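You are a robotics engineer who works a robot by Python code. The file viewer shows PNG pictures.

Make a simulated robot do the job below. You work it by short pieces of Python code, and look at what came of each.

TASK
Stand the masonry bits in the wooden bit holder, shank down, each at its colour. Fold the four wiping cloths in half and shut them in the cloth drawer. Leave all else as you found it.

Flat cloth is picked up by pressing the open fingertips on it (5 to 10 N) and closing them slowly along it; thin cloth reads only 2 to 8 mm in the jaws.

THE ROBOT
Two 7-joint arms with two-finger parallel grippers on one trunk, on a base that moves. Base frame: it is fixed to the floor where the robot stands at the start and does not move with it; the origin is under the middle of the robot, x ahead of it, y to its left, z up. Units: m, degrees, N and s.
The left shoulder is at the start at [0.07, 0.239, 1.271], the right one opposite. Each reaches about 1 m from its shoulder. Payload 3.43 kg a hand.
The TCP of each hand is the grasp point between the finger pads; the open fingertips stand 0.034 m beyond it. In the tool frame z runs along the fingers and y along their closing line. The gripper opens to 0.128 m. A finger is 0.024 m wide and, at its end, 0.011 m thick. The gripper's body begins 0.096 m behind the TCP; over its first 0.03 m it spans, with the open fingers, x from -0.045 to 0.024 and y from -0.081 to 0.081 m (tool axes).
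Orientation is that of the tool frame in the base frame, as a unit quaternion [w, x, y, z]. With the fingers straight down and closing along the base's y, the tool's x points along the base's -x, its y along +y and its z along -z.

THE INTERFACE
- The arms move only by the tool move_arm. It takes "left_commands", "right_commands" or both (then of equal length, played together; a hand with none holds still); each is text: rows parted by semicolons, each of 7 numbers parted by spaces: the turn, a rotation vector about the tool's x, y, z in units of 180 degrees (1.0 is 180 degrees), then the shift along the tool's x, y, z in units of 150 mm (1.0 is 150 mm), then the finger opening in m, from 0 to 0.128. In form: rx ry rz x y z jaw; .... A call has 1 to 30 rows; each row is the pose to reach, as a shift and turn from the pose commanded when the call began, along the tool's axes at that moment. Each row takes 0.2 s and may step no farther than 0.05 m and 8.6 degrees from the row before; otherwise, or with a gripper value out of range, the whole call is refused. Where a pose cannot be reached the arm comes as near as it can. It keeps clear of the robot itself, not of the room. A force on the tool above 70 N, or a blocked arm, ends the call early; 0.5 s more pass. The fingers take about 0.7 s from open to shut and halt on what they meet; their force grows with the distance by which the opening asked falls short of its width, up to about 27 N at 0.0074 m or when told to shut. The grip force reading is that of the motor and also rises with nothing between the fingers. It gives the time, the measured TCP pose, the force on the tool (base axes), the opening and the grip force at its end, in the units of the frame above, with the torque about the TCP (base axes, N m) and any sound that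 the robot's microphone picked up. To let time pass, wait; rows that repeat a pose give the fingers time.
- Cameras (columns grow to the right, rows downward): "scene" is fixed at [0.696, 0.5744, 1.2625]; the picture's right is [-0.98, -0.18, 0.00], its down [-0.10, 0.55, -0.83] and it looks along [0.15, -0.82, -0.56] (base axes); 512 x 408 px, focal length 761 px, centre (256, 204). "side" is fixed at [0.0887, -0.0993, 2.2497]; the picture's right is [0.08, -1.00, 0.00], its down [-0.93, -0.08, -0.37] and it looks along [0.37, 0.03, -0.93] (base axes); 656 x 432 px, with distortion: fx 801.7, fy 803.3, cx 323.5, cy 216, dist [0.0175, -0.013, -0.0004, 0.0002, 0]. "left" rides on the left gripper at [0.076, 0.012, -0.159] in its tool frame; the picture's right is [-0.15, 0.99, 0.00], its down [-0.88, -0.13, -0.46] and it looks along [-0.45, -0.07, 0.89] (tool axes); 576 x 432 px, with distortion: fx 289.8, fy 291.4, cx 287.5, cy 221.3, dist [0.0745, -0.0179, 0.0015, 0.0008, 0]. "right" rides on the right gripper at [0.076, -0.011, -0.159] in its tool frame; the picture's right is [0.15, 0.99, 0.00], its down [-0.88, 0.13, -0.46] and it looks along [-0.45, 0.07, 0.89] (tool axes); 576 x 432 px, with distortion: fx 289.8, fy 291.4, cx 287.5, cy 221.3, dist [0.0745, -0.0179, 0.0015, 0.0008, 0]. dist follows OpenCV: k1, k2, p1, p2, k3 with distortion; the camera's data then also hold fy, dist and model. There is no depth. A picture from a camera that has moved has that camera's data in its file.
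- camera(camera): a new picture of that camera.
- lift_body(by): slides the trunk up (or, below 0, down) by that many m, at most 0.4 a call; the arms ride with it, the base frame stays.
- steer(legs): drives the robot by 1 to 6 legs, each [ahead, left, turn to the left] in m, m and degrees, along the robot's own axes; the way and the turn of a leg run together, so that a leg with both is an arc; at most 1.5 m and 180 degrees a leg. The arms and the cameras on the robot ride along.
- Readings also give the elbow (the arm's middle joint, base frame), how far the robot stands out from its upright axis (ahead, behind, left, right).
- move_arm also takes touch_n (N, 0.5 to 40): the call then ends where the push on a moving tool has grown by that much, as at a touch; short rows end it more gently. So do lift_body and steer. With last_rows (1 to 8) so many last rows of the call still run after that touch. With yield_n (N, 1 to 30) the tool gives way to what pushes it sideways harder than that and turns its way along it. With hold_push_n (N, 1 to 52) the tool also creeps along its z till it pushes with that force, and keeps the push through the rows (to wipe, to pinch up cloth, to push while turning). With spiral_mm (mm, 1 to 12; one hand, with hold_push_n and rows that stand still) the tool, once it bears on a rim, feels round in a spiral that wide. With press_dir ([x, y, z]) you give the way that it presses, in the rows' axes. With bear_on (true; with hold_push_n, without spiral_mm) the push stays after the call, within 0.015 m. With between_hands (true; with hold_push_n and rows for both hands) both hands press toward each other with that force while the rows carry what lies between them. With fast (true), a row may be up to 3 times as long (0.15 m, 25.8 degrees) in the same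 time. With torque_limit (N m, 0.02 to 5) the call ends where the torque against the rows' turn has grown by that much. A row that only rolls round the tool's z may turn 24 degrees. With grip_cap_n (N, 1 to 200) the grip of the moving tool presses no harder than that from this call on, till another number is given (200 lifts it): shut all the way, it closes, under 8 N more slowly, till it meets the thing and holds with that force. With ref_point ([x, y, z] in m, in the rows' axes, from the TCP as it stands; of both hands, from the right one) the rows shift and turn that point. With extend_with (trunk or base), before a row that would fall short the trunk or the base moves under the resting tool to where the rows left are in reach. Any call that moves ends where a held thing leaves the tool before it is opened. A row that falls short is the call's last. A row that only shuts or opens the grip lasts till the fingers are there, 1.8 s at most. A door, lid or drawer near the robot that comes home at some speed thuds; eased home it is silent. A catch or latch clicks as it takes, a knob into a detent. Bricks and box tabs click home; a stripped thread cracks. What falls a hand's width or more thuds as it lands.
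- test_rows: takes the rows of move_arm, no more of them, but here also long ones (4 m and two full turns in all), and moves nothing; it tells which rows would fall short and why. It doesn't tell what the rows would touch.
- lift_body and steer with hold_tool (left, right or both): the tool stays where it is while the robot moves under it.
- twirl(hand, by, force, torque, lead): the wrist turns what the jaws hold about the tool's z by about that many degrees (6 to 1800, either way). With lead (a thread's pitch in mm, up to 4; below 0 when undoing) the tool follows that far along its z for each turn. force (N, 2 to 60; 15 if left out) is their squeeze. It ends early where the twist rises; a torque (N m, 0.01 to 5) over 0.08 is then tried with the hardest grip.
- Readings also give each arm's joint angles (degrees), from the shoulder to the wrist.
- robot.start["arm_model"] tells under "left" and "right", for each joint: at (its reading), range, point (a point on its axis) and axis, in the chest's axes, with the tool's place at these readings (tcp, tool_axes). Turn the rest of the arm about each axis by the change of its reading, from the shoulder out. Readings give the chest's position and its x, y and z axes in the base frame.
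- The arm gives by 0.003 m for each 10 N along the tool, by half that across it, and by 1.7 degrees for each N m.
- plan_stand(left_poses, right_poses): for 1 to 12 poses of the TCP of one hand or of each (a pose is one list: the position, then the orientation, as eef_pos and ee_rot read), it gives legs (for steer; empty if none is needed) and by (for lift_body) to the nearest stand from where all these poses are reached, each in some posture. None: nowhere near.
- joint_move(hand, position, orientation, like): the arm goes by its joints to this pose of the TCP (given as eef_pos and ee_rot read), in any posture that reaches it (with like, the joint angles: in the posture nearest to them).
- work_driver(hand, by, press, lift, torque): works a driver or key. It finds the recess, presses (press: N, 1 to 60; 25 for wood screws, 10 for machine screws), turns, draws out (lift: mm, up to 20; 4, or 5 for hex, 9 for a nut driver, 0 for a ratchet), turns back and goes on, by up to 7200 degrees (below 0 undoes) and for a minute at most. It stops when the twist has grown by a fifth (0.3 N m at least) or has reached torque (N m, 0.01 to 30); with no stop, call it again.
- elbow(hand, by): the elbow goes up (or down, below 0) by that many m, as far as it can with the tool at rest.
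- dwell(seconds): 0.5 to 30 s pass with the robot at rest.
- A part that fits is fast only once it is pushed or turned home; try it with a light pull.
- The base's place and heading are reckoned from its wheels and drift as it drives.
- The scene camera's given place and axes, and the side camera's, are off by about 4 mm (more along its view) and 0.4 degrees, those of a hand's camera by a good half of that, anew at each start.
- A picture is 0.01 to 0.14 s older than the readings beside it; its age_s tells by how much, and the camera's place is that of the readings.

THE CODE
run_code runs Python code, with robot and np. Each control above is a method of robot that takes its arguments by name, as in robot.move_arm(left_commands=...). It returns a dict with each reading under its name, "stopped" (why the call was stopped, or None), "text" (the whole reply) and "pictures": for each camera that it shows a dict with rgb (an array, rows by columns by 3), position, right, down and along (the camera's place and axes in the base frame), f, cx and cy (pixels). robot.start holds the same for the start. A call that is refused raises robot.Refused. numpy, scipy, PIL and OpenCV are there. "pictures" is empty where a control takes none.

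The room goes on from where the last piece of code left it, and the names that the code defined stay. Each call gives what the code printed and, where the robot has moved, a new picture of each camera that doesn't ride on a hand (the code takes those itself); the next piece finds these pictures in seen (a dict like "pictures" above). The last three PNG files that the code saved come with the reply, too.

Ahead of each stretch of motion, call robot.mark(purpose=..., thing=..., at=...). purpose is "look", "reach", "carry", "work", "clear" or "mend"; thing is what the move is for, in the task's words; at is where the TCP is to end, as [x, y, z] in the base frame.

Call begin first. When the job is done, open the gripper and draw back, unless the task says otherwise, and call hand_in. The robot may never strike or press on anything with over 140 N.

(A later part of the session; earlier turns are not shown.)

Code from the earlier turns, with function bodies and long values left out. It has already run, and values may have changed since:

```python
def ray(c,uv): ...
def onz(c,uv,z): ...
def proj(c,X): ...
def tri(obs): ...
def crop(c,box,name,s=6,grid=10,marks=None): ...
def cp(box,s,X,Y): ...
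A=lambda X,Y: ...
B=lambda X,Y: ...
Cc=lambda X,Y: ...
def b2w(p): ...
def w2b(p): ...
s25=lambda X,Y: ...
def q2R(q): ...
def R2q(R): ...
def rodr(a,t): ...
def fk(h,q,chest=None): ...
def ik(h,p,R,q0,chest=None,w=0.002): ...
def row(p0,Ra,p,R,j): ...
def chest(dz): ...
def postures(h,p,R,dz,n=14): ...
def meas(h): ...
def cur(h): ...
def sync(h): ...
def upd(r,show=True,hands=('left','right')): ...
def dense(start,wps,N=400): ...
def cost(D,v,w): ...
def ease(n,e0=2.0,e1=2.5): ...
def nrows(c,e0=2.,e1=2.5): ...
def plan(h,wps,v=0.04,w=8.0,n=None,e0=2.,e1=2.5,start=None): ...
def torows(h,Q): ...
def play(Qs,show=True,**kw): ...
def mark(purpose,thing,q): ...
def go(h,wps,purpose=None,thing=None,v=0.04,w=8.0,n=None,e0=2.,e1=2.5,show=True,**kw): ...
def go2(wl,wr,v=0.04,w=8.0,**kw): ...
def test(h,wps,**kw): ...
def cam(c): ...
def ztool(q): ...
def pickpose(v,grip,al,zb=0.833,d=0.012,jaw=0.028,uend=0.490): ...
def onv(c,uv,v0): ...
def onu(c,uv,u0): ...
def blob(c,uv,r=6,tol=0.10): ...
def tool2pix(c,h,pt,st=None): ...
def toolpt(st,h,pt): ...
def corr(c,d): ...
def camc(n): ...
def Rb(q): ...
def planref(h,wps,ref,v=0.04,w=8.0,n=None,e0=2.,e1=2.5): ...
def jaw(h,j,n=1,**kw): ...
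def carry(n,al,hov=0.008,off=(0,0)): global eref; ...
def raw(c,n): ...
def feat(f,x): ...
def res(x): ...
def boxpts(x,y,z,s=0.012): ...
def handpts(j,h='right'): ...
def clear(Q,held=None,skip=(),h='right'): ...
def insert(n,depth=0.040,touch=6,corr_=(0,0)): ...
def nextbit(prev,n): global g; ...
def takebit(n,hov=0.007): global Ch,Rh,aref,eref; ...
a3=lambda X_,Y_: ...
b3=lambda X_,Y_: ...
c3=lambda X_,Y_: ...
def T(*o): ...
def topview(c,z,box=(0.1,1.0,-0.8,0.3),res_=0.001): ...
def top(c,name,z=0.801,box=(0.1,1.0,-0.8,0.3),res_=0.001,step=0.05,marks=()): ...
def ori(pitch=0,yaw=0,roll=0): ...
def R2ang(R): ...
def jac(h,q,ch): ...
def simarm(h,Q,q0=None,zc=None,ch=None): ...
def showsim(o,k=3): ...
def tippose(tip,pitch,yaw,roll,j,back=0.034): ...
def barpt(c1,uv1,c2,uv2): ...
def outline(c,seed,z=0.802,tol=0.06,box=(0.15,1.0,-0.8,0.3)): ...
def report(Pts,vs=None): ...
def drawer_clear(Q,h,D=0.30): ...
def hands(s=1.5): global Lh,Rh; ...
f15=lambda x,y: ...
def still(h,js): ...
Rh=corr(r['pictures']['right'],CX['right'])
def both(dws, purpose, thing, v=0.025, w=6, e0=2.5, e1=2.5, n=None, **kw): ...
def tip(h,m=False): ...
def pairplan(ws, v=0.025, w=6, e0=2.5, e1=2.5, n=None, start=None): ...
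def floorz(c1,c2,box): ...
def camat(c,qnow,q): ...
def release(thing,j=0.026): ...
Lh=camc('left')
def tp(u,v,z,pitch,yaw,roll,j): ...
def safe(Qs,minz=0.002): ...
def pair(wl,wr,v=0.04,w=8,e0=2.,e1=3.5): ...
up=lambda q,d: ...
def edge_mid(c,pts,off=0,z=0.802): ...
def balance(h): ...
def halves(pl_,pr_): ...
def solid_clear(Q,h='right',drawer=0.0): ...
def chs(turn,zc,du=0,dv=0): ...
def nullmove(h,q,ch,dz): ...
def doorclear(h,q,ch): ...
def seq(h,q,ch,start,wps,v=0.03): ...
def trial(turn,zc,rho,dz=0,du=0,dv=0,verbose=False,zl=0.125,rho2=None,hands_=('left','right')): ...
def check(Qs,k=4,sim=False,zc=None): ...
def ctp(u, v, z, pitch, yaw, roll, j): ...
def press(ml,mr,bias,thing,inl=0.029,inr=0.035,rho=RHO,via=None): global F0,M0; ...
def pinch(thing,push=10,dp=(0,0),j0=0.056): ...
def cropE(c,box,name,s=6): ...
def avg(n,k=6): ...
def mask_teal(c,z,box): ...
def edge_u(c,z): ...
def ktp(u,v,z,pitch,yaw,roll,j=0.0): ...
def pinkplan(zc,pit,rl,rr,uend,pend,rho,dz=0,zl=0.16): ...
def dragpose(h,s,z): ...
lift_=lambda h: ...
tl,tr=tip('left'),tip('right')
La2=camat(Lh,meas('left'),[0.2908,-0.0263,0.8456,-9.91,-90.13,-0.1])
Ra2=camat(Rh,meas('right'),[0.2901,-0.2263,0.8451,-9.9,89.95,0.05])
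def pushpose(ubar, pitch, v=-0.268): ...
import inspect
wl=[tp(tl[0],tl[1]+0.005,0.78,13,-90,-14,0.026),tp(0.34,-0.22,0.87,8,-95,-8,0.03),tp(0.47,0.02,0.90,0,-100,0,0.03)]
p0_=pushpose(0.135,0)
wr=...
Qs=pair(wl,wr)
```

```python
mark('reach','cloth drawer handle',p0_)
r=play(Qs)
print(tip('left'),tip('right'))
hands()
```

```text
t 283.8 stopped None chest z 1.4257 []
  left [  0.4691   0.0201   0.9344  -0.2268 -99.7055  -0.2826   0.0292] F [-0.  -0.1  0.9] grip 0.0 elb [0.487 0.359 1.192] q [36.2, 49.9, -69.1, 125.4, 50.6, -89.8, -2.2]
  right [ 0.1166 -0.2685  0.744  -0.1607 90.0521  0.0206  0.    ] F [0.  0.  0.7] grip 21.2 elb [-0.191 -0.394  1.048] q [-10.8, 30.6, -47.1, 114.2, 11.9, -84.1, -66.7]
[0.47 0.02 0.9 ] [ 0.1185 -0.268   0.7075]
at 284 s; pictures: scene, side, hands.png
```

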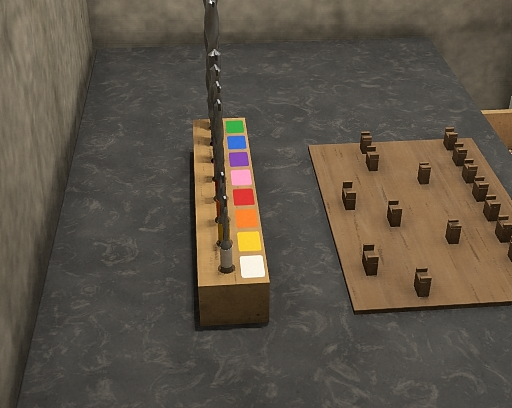

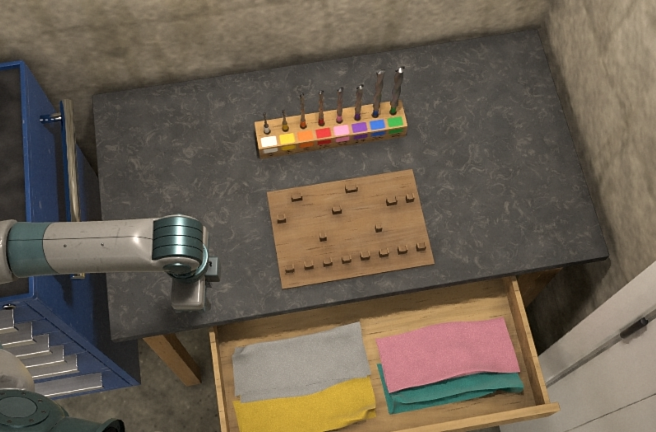

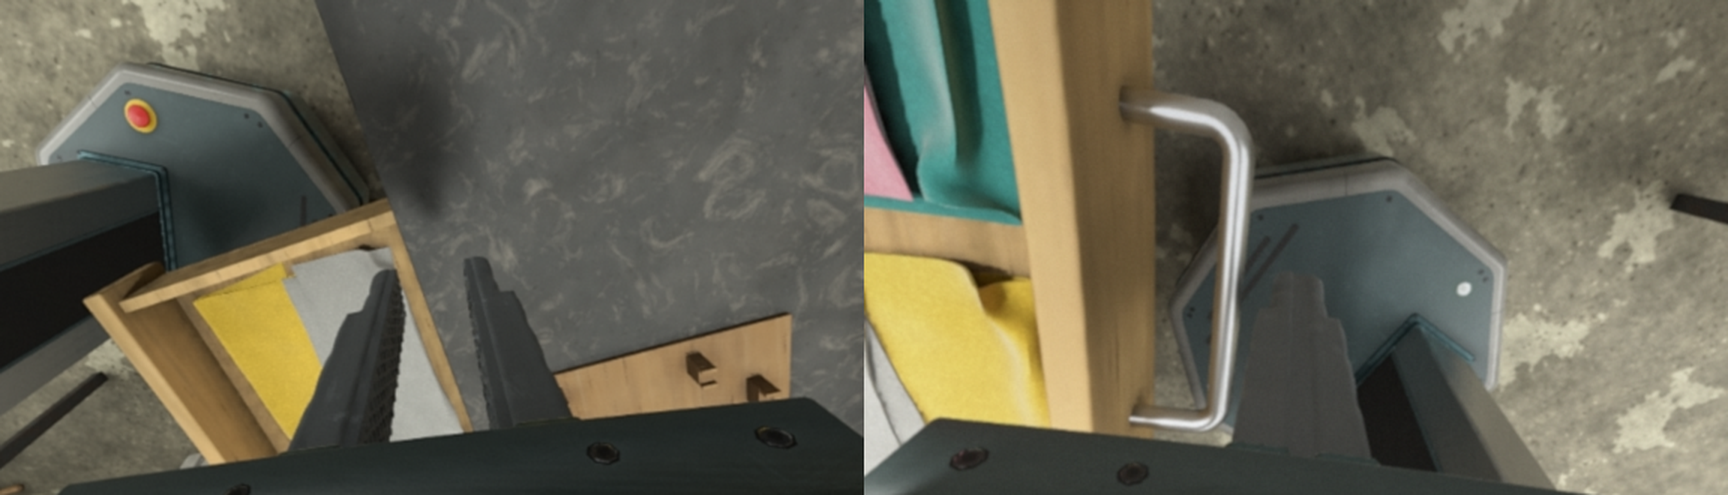

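```python
from PIL import Image
c=camc('side')
a=avg('side',4)
im=a['rgb'] if isinstance(a,dict) else a
Image.fromarray(np.clip(im,0,255).astype(np.uint8)[265:432,200:570]).resize((1480,668),Image.LANCZOS).save('dr.png')
```

```text
at 284 s; pictures: dr.png
```

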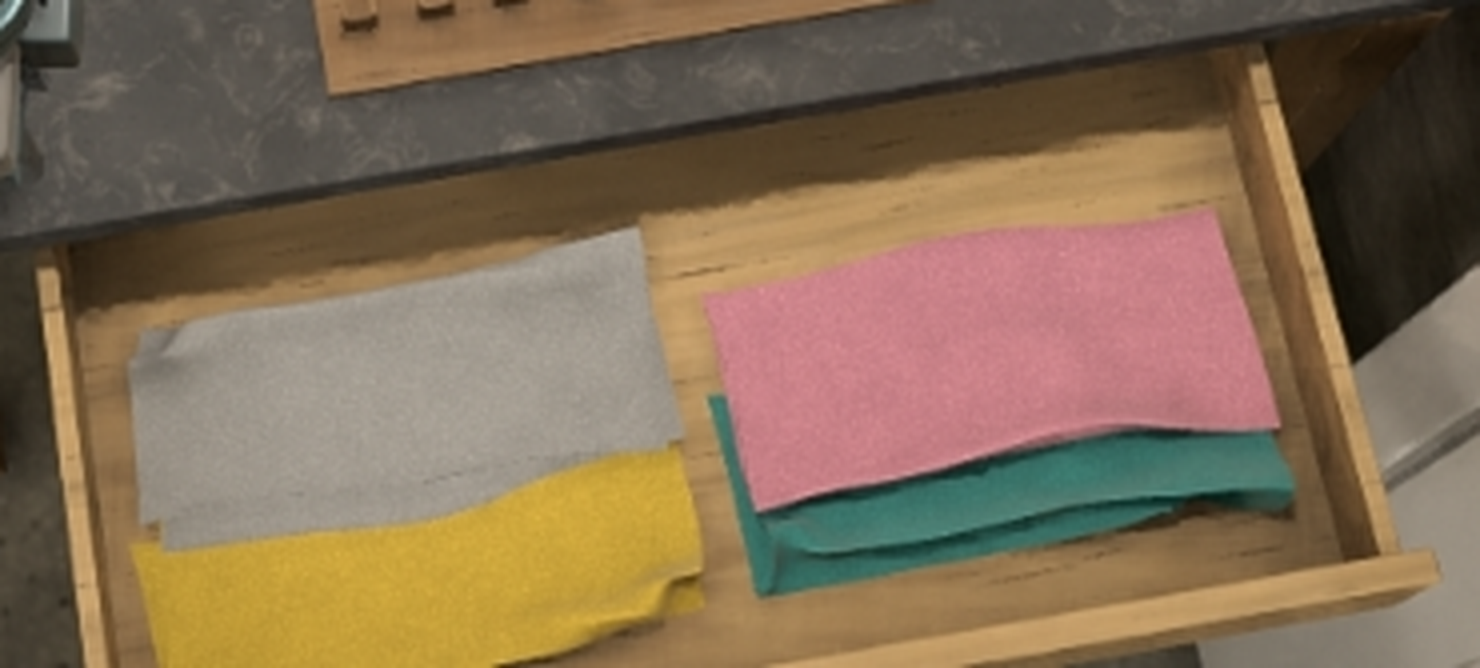

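```python
for p in (20,25,30,35,40):
    q=pushpose(0.450,p)
    print(p,{k:v for k,v in solid_clear([q,q],'right').items() if v[0]<0.05},{k:v for k,v in drawer_clear([q,q],'right',D=-0.003).items() if v[0]<0.05})
wps=[pushpose(0.16,0),pushpose(0.25,8),pushpose(0.34,20),pushpose(0.425,30)]
Q=plan('right',wps,v=0.022,w=6,e0=3.,e1=4.)
print(len(Q))
print(solid_clear(Q,'right'))
o=simarm('right',Q);showsim(o,3)
print(robot.test_rows(right_commands=torows('right',Q))['text'])
```

```text
20 {'bench': (0.006, 1.0), 'board': (0.047, 1.0), 'rack': (0.039, 0.0)} {'front': (0.038, 0.0), 'bar': (0.0, 0.0)}
25 {'bench': (0.009, 1.0)} {'front': (0.036, 0.0), 'bar': (0.0, 0.0)}
30 {'bench': (0.012, 0.0)} {'front': (0.035, 0.7), 'floor': (0.049, 0.0), 'bar': (0.0, 0.0)}
35 {'bench': (0.016, 1.0)} {'front': (0.033, 0.0), 'floor': (0.048, 0.7), 'bar': (0.0, 0.0)}
40 {'bench': (0.02, 1.0)} {'front': (0.032, 0.7), 'floor': (0.046, 0.0), 'bar': (0.0, 0.0)}
17
{'bench': (0.034, 16.0), 'board': (0.076, 16.0), 'rack': (0.085, 16.0), 'holder': (0.338, 16.0), 'wall': (0.377, 13.3), 'door': (0.242, 13.3), 'cab': (0.448, 16.3)}
   0 [-10.  30. -47. 113.  12. -84. -67.] elb [-0.184 -0.392  1.046] wr [ 0.124 -0.268  0.978] err 0.000
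   3 [ -6.  27. -47. 110.  12. -83. -68.] elb [-0.149 -0.385  1.033] wr [ 0.164 -0.268  0.976] err 0.000
   6 [ -2.  23. -47. 106.  11. -78. -69.] elb [-0.116 -0.377  1.023] wr [ 0.2   -0.268  0.972] err 0.000
   9 [  1.  20. -47. 101.   9. -70. -70.] elb [-0.089 -0.368  1.017] wr [ 0.229 -0.268  0.961] err 0.000
   12 [  4.  17. -46.  94.   6. -61. -70.] elb [-0.059 -0.358  1.013] wr [ 0.261 -0.268  0.947] err 0.000
   15 [  6.  15. -46.  89.   5. -54. -70.] elb [-0.036 -0.351  1.011] wr [ 0.283 -0.268  0.936] err 0.000
   16 [  6.  15. -46.  89.   5. -54. -70.] elb [-0.035 -0.35   1.011] wr [ 0.285 -0.268  0.936] err 0.000
every row is in reach
at 284 s; pictures: scene, side
```

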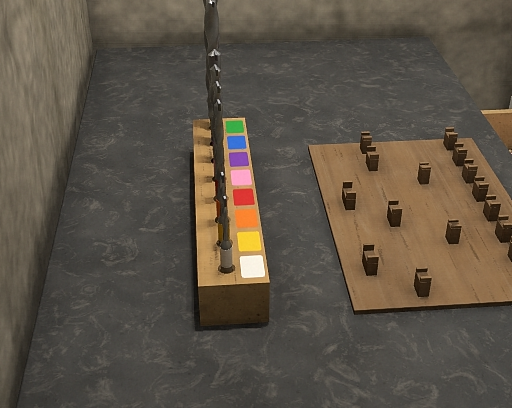

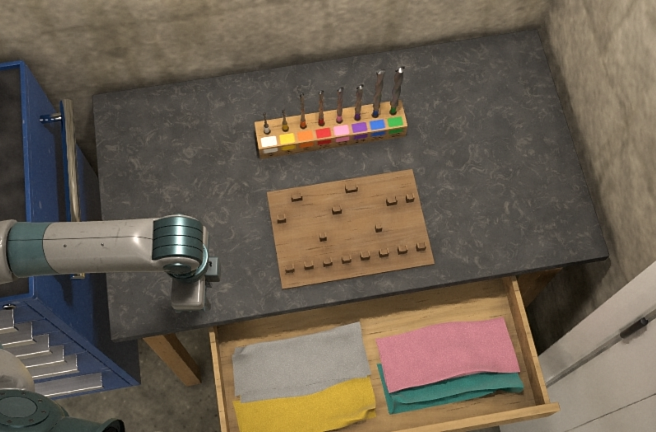

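```python
mark('work','cloth drawer',wps[-1])
r=play({'right':Q})
hands()
```

```text
t 287.6 stopped None chest z 1.4248 []
  right [ 0.4009 -0.2682  0.7317 29.6736 90.4512  0.1904  0.    ] F [-2.4  0.3 -0.6] grip 21.5 elb [-0.038 -0.352  1.01 ] q [5.7, 15.0, -46.2, 89.8, 5.0, -54.6, -70.7]
at 288 s; pictures: scene, side, hands.png
```

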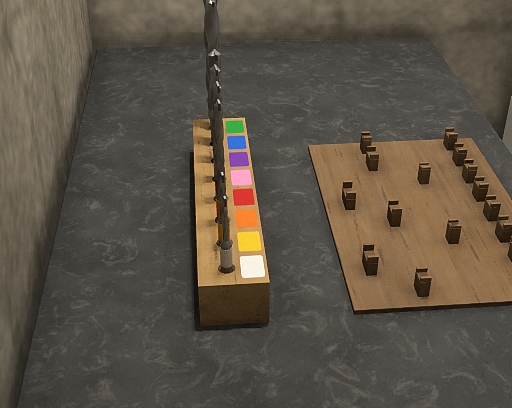

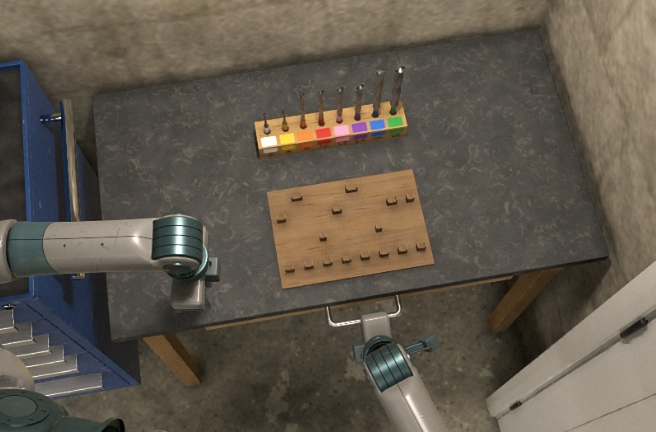

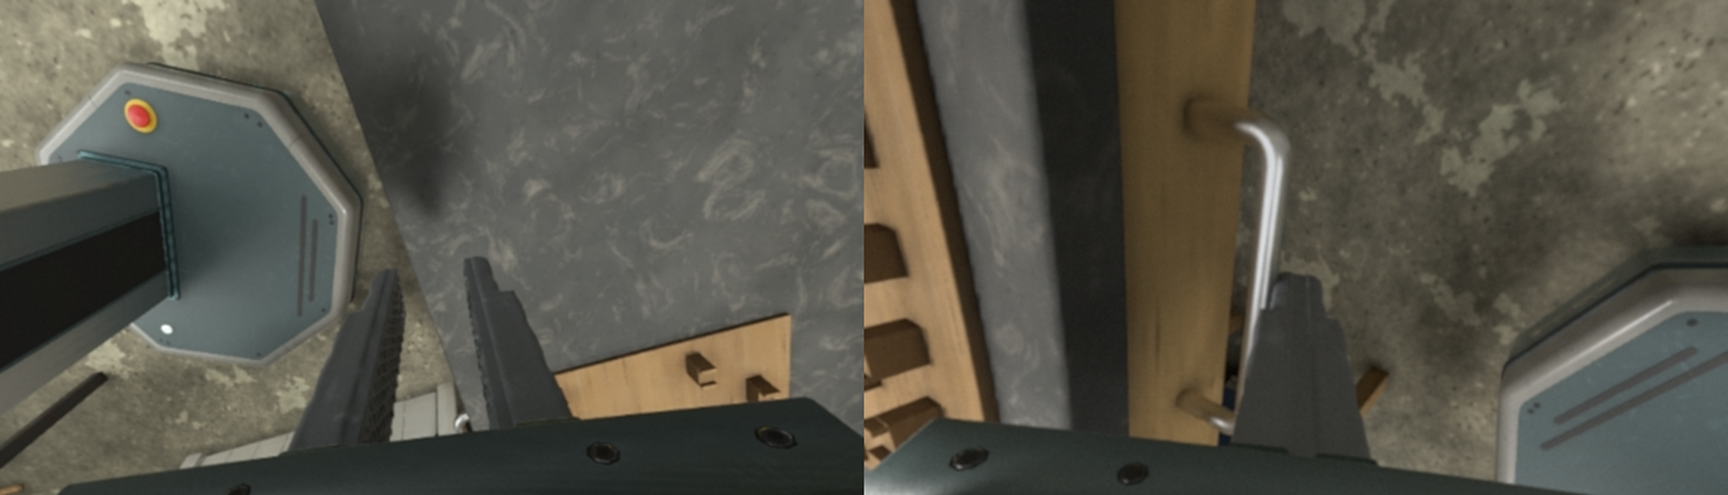

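```python
qe=pushpose(0.453,32)
Q=plan('right',[qe],v=0.0035,w=2,e0=1.,e1=1.)
print(len(Q))
mark('work','cloth drawer',qe)
r=play({'right':Q},touch_n=10)
print(r['text'][:600])
hands()
```

```text
9
t 290.2 stopped stopped in row 9 (right hand): the force on the tool changed by as much as was asked; the commanded pose now lies on the row's line, as far along as the tool got chest z 1.4248 ['heard: thud']
  right [ 0.4229 -0.2681  0.731  31.2222 90.417  -0.0995  0.    ] F [-5.2  0.7 -0.4] grip 21.1 elb [-0.022 -0.348  1.01 ] q [7.5, 13.4, -46.5, 86.7, 4.5, -52.5, -70.7]
clock: 290.2
left_eef_pos: [0.4491, 0.1382, 0.9345]
left_ee_rot: [0.001, 0.676, 0.737, -0.003]
left_ft_force: [0.0, -0.2, 1.9]
left_moment: [0.04, -0.01, 0.02]
left_finger_gap: 0.0292
left_grip_force: 0.1
left_joint angles: [36.3, 50.0, -69.0, 125.5, 50.7, -89.9, -2.1]
left_elbow: [0.3799, 0.47, 1.191]
right_eef_pos: [0.477, -0.1524, 0.731]
right_ee_rot: [-0.212, 0.765, -0.586, 0.166]
right_ft_force: [-5.2, -0.6, -0.4]
right_moment: [-0.08, -0.2, 0.0]
right_finger_gap: 0.0
right_grip_force: 21.1
right_joint angles: [7.5, 13.4, -46.5, 86.7, 4.5, -52.5, -70.7]
right_elbow: [0.067, -0.342, 1.01]
at 290 s; pictures: scene, side, hands.png
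```

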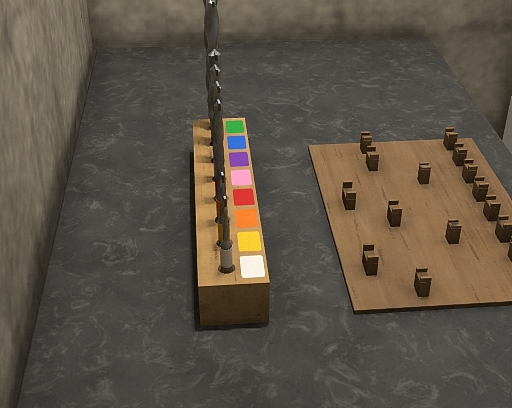

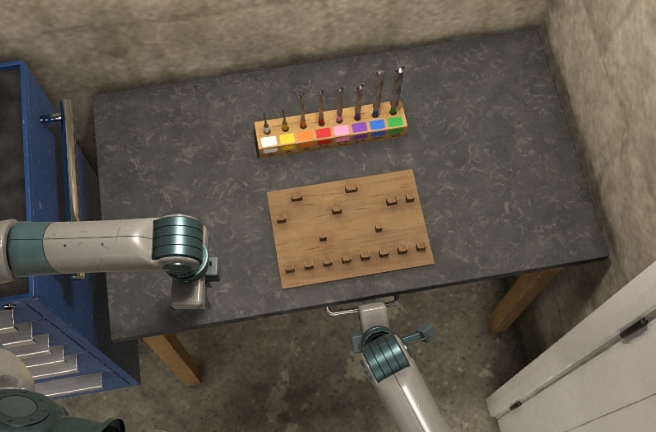

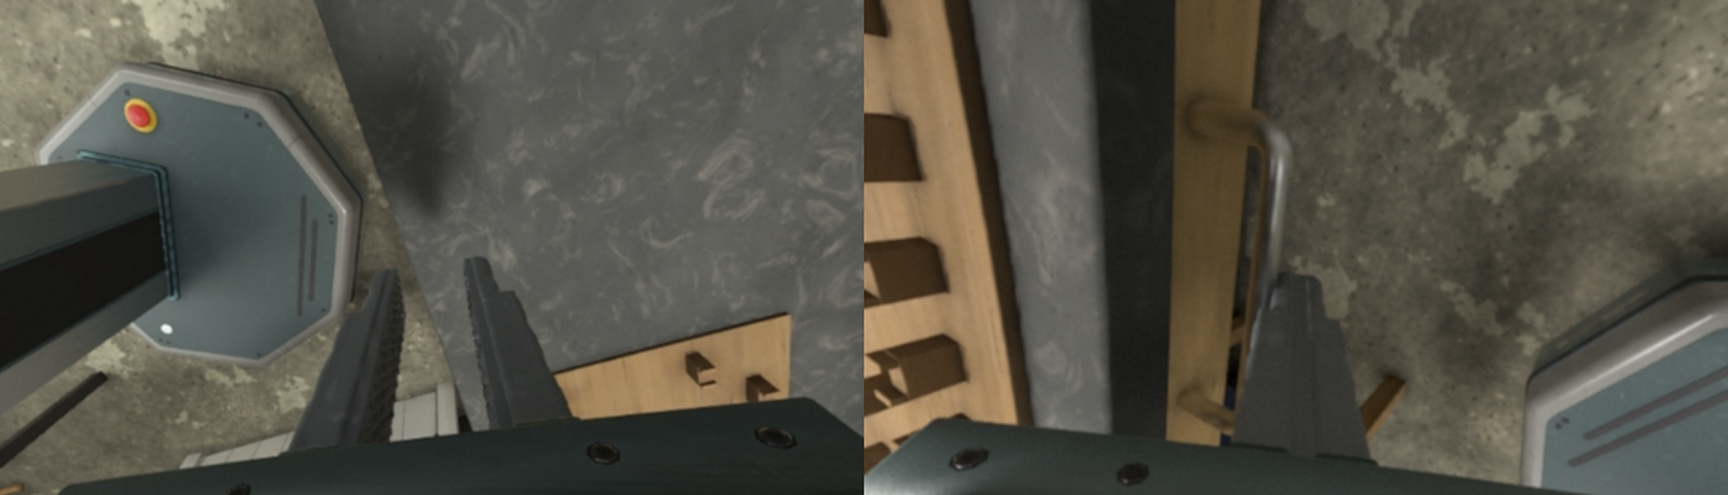

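```python
q0=cur('right');print(q0)
wr=[q0+[-0.04,0,0.008,-2,0,0,0],np.array([0.32,-0.27,0.80,20,90,0,0.03]),np.array([0.28,-0.27,0.90,10,90,0,0.08])]
ql=cur('left')
wl=[np.array([0.36,0.05,0.96,0,-100,0,0.08])]
Qs=pair(wl,wr,v=0.035)
for h,Q in Qs.items():
    print(h,len(Q),{k:v for k,v in solid_clear(Q,h).items() if v[0]<0.06})
    showsim(simarm(h,Q),5)
t=robot.test_rows(**{h+'_commands':torows(h,Q) for h,Q in Qs.items()})['text'];print(t)
print({k:v for k,v in drawer_clear(Qs['right'][1:],'right',D=-0.003).items() if v[0]<0.05})
if 'every row' in t:
    mark('clear','cloth drawer',wr[-1])
    r=play(Qs)
    a=avg('side',4)['rgb'];s=robot.start['pictures']['side']['rgb']
    box=(slice(250,350),slice(180,580))
    im=np.vstack([s[box],np.clip(a,0,255).astype(np.uint8)[box]])
    Image.fromarray(im).resize((1600,800),Image.LANCZOS).save('cmp.png')
    Image.fromarray(np.hstack([s,np.clip(a,0,255).astype(np.uint8)])).save('cmp2.png')
    hands()
```

```text
[ 0.4229 -0.2681  0.731  31.2222 90.417  -0.0995  0.    ]
left 9 {}
   0 [ 36.  50. -69. 126.  50. -91.  -2.] elb [0.488 0.359 1.189] wr [0.463 0.022 1.172] err 0.000
   5 [ 31.  50. -72. 139.  45. -97.   9.] elb [0.47  0.37  1.176] wr [0.383 0.044 1.191] err 0.000
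   8 [ 30.  50. -73. 143.  43. -99.  12.] elb [0.464 0.371 1.169] wr [0.36  0.05  1.196] err 0.000
right 9 {'bench': (0.026, 0.0)}
   0 [  6.  15. -46.  89.   5. -54. -71.] elb [-0.03  -0.351  1.01 ] wr [ 0.29  -0.268  0.938] err 0.000
   5 [  4.  22. -45. 120.  13. -93. -68.] elb [-0.071 -0.389  1.022] wr [ 0.24  -0.27   1.085] err 0.000
   8 [   6.   21.  -44.  126.   17. -105.  -67.] elb [-0.056 -0.393  1.023] wr [ 0.239 -0.27   1.132] err 0.000
every row is in reach
{'bar': (0.03, 0.0)}
t 292.5 stopped None chest z 1.4248 []
  left [  0.359    0.0496   0.9607  -0.1305 -99.7058  -0.2205   0.0783] F [ 0.4 -0.2  1.3] grip 0.1 elb [0.461 0.371 1.169] q [29.7, 49.9, -72.7, 143.0, 42.6, -98.6, 12.0]
  right [ 0.2796 -0.2707  0.8988 10.4375 89.9876  0.3761  0.0798] F [ 0.2  0.  -0.5] grip 0.1 elb [-0.061 -0.396  1.024] q [6.0, 21.7, -43.6, 126.4, 17.5, -104.1, -66.3]
at 293 s; pictures: scene, side, cmp.png, cmp2.png, hands.png
```

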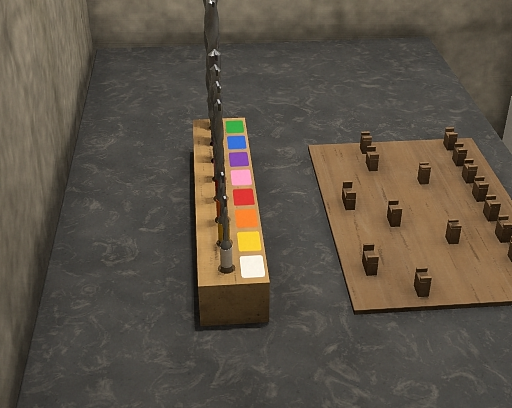

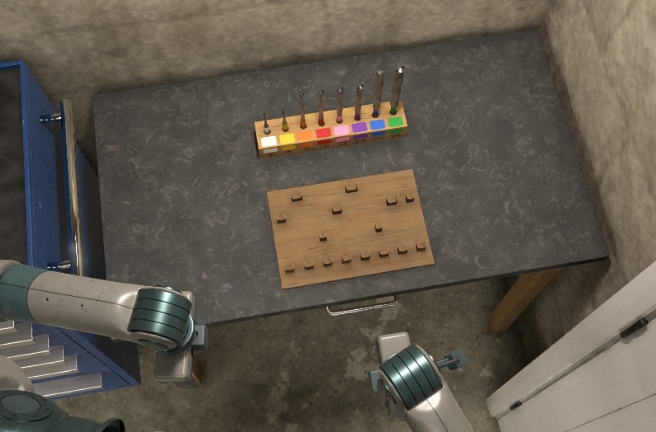

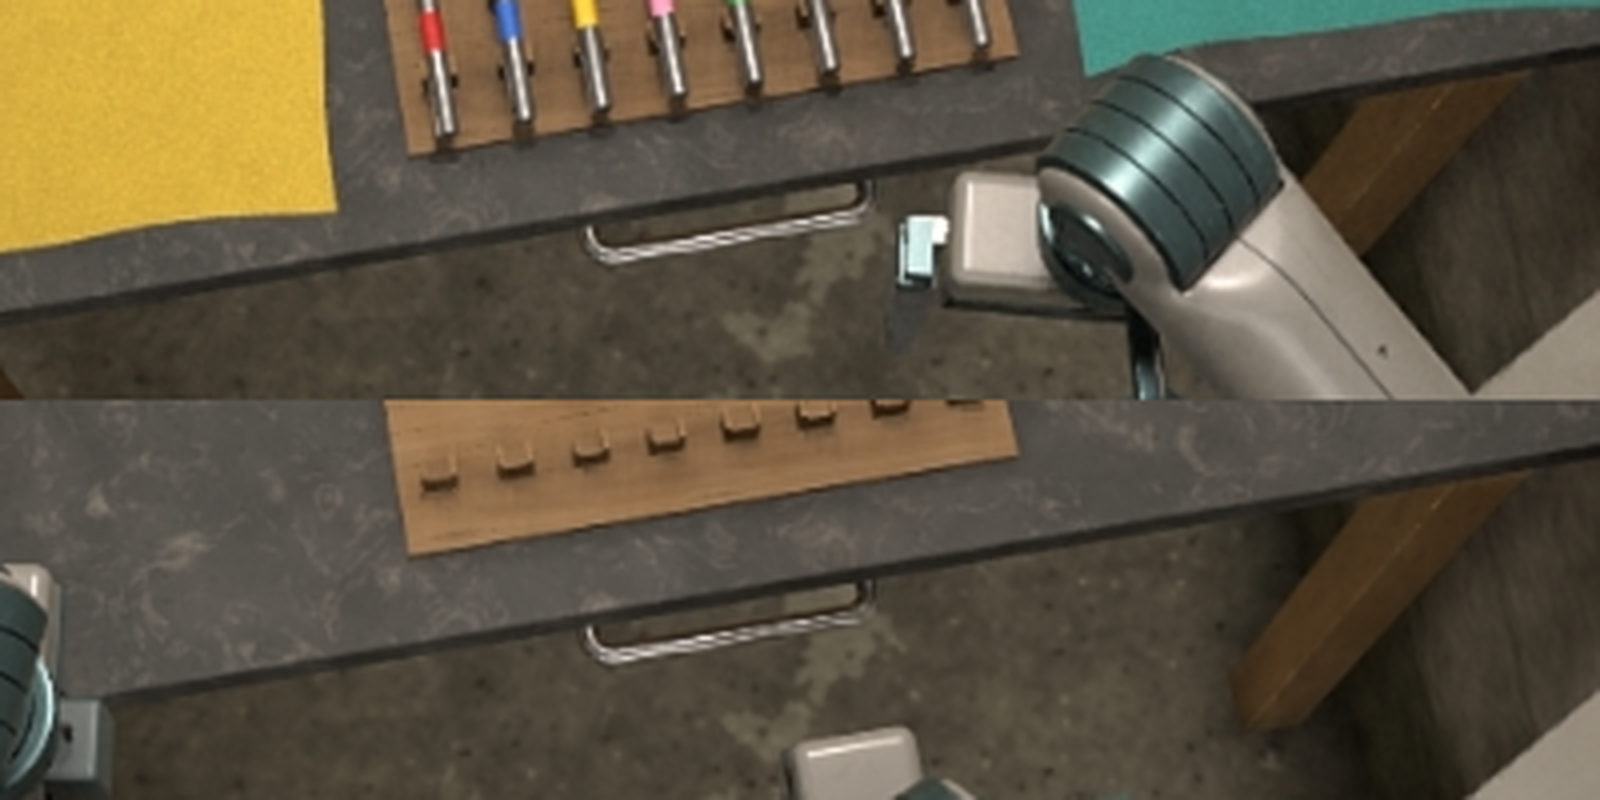

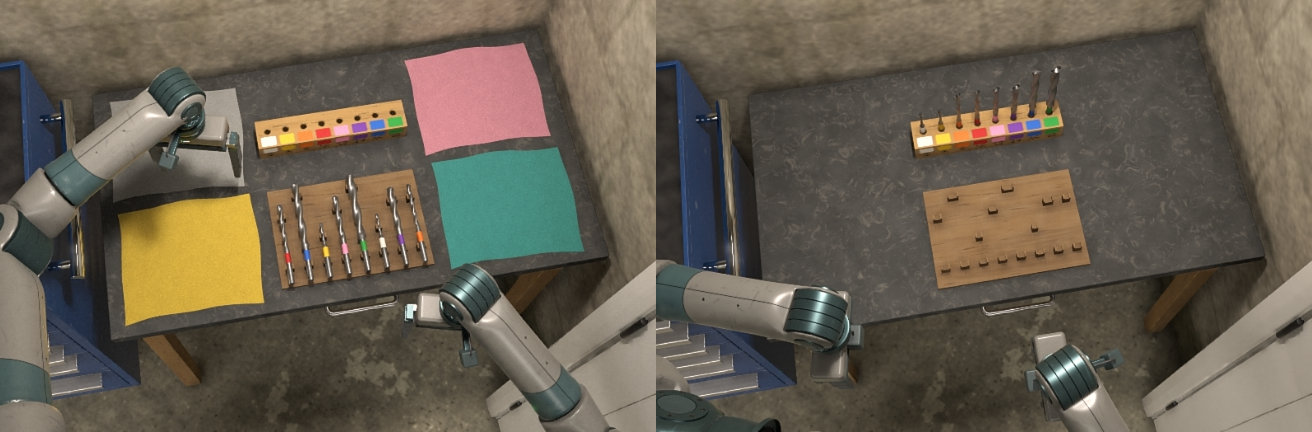

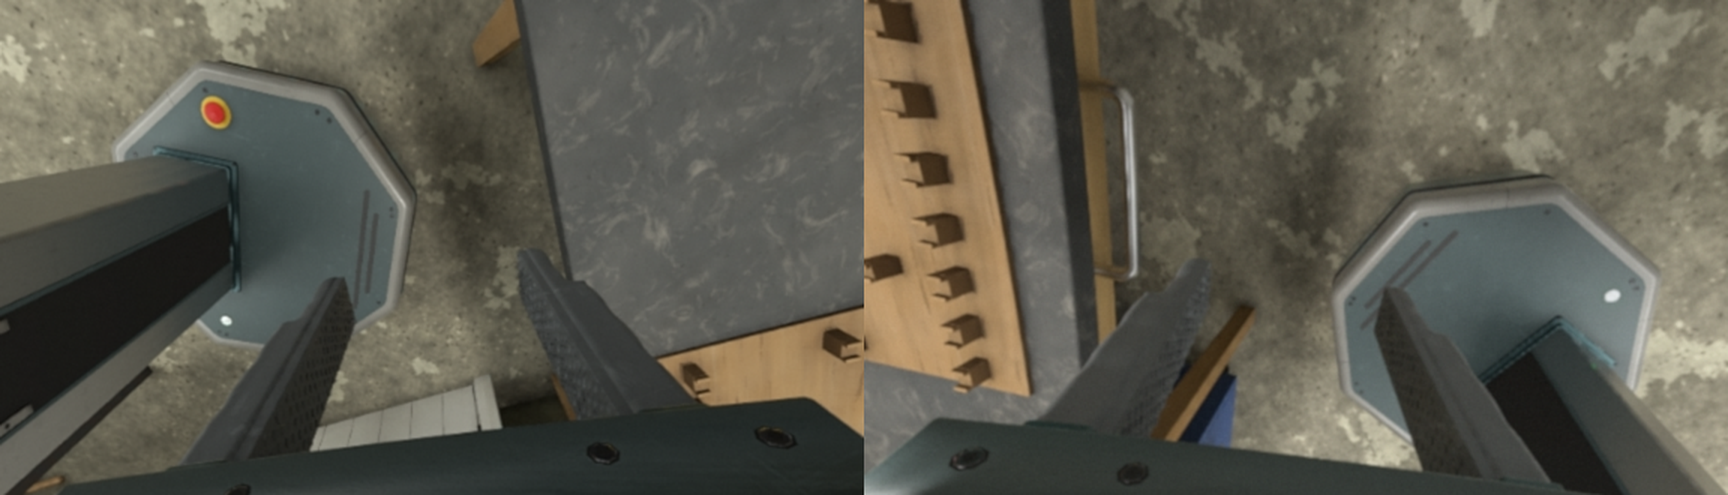

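```python
a=np.clip(avg('side',6)['rgb'],0,255).astype(np.uint8)
Image.fromarray(a[55:165,240:425]).resize((1480,880),Image.LANCZOS).save('bits.png')
s=robot.start['pictures']['side']['rgb']
Image.fromarray(s[165:295,260:445]).resize((1295,910),Image.LANCZOS).save('bits0.png')
```

```text
at 293 s; pictures: bits.png, bits0.png
```

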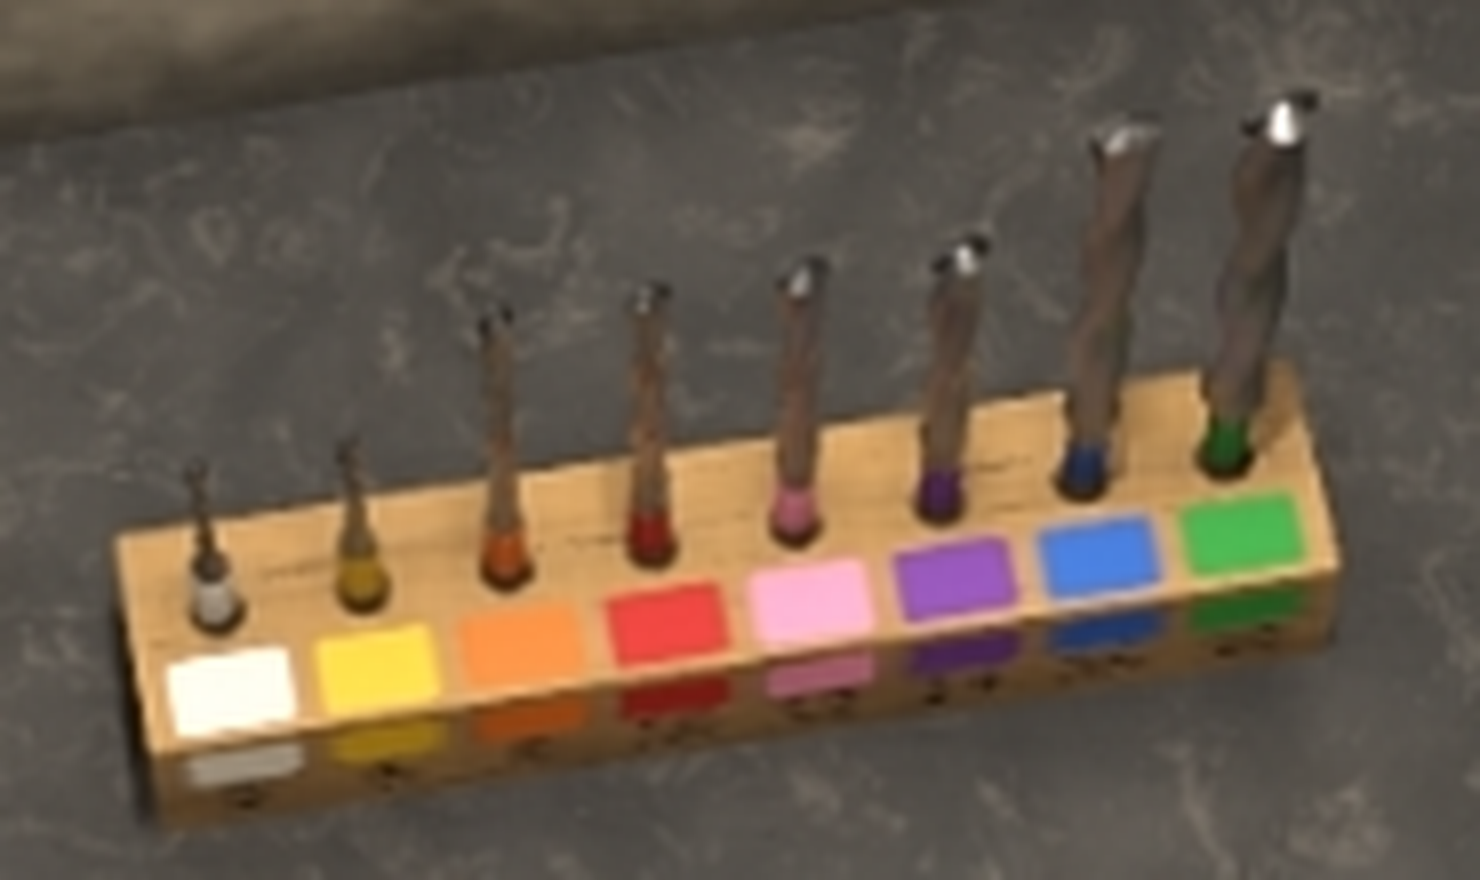

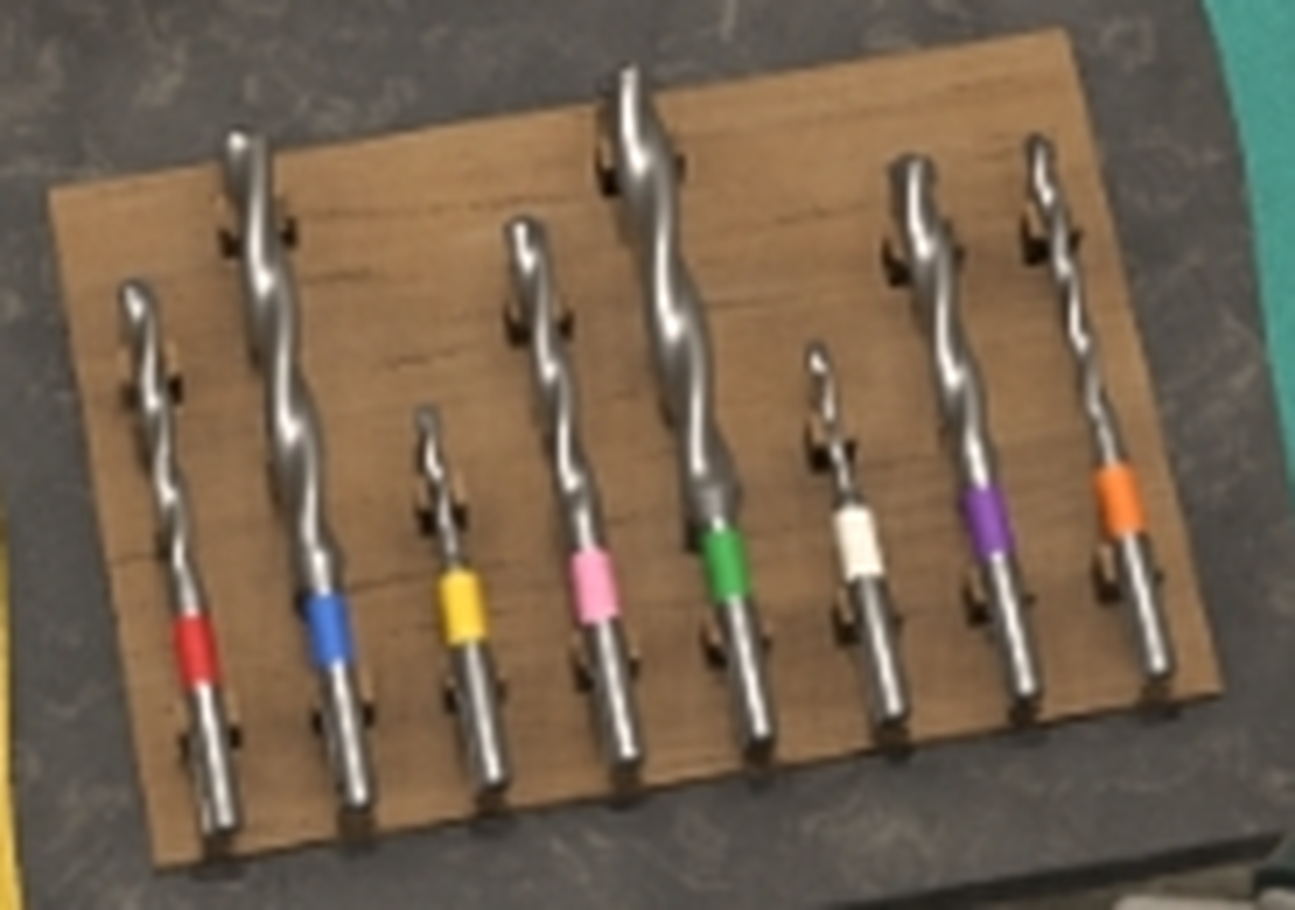

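Request:
hand_in()

```text
Handed in.
```

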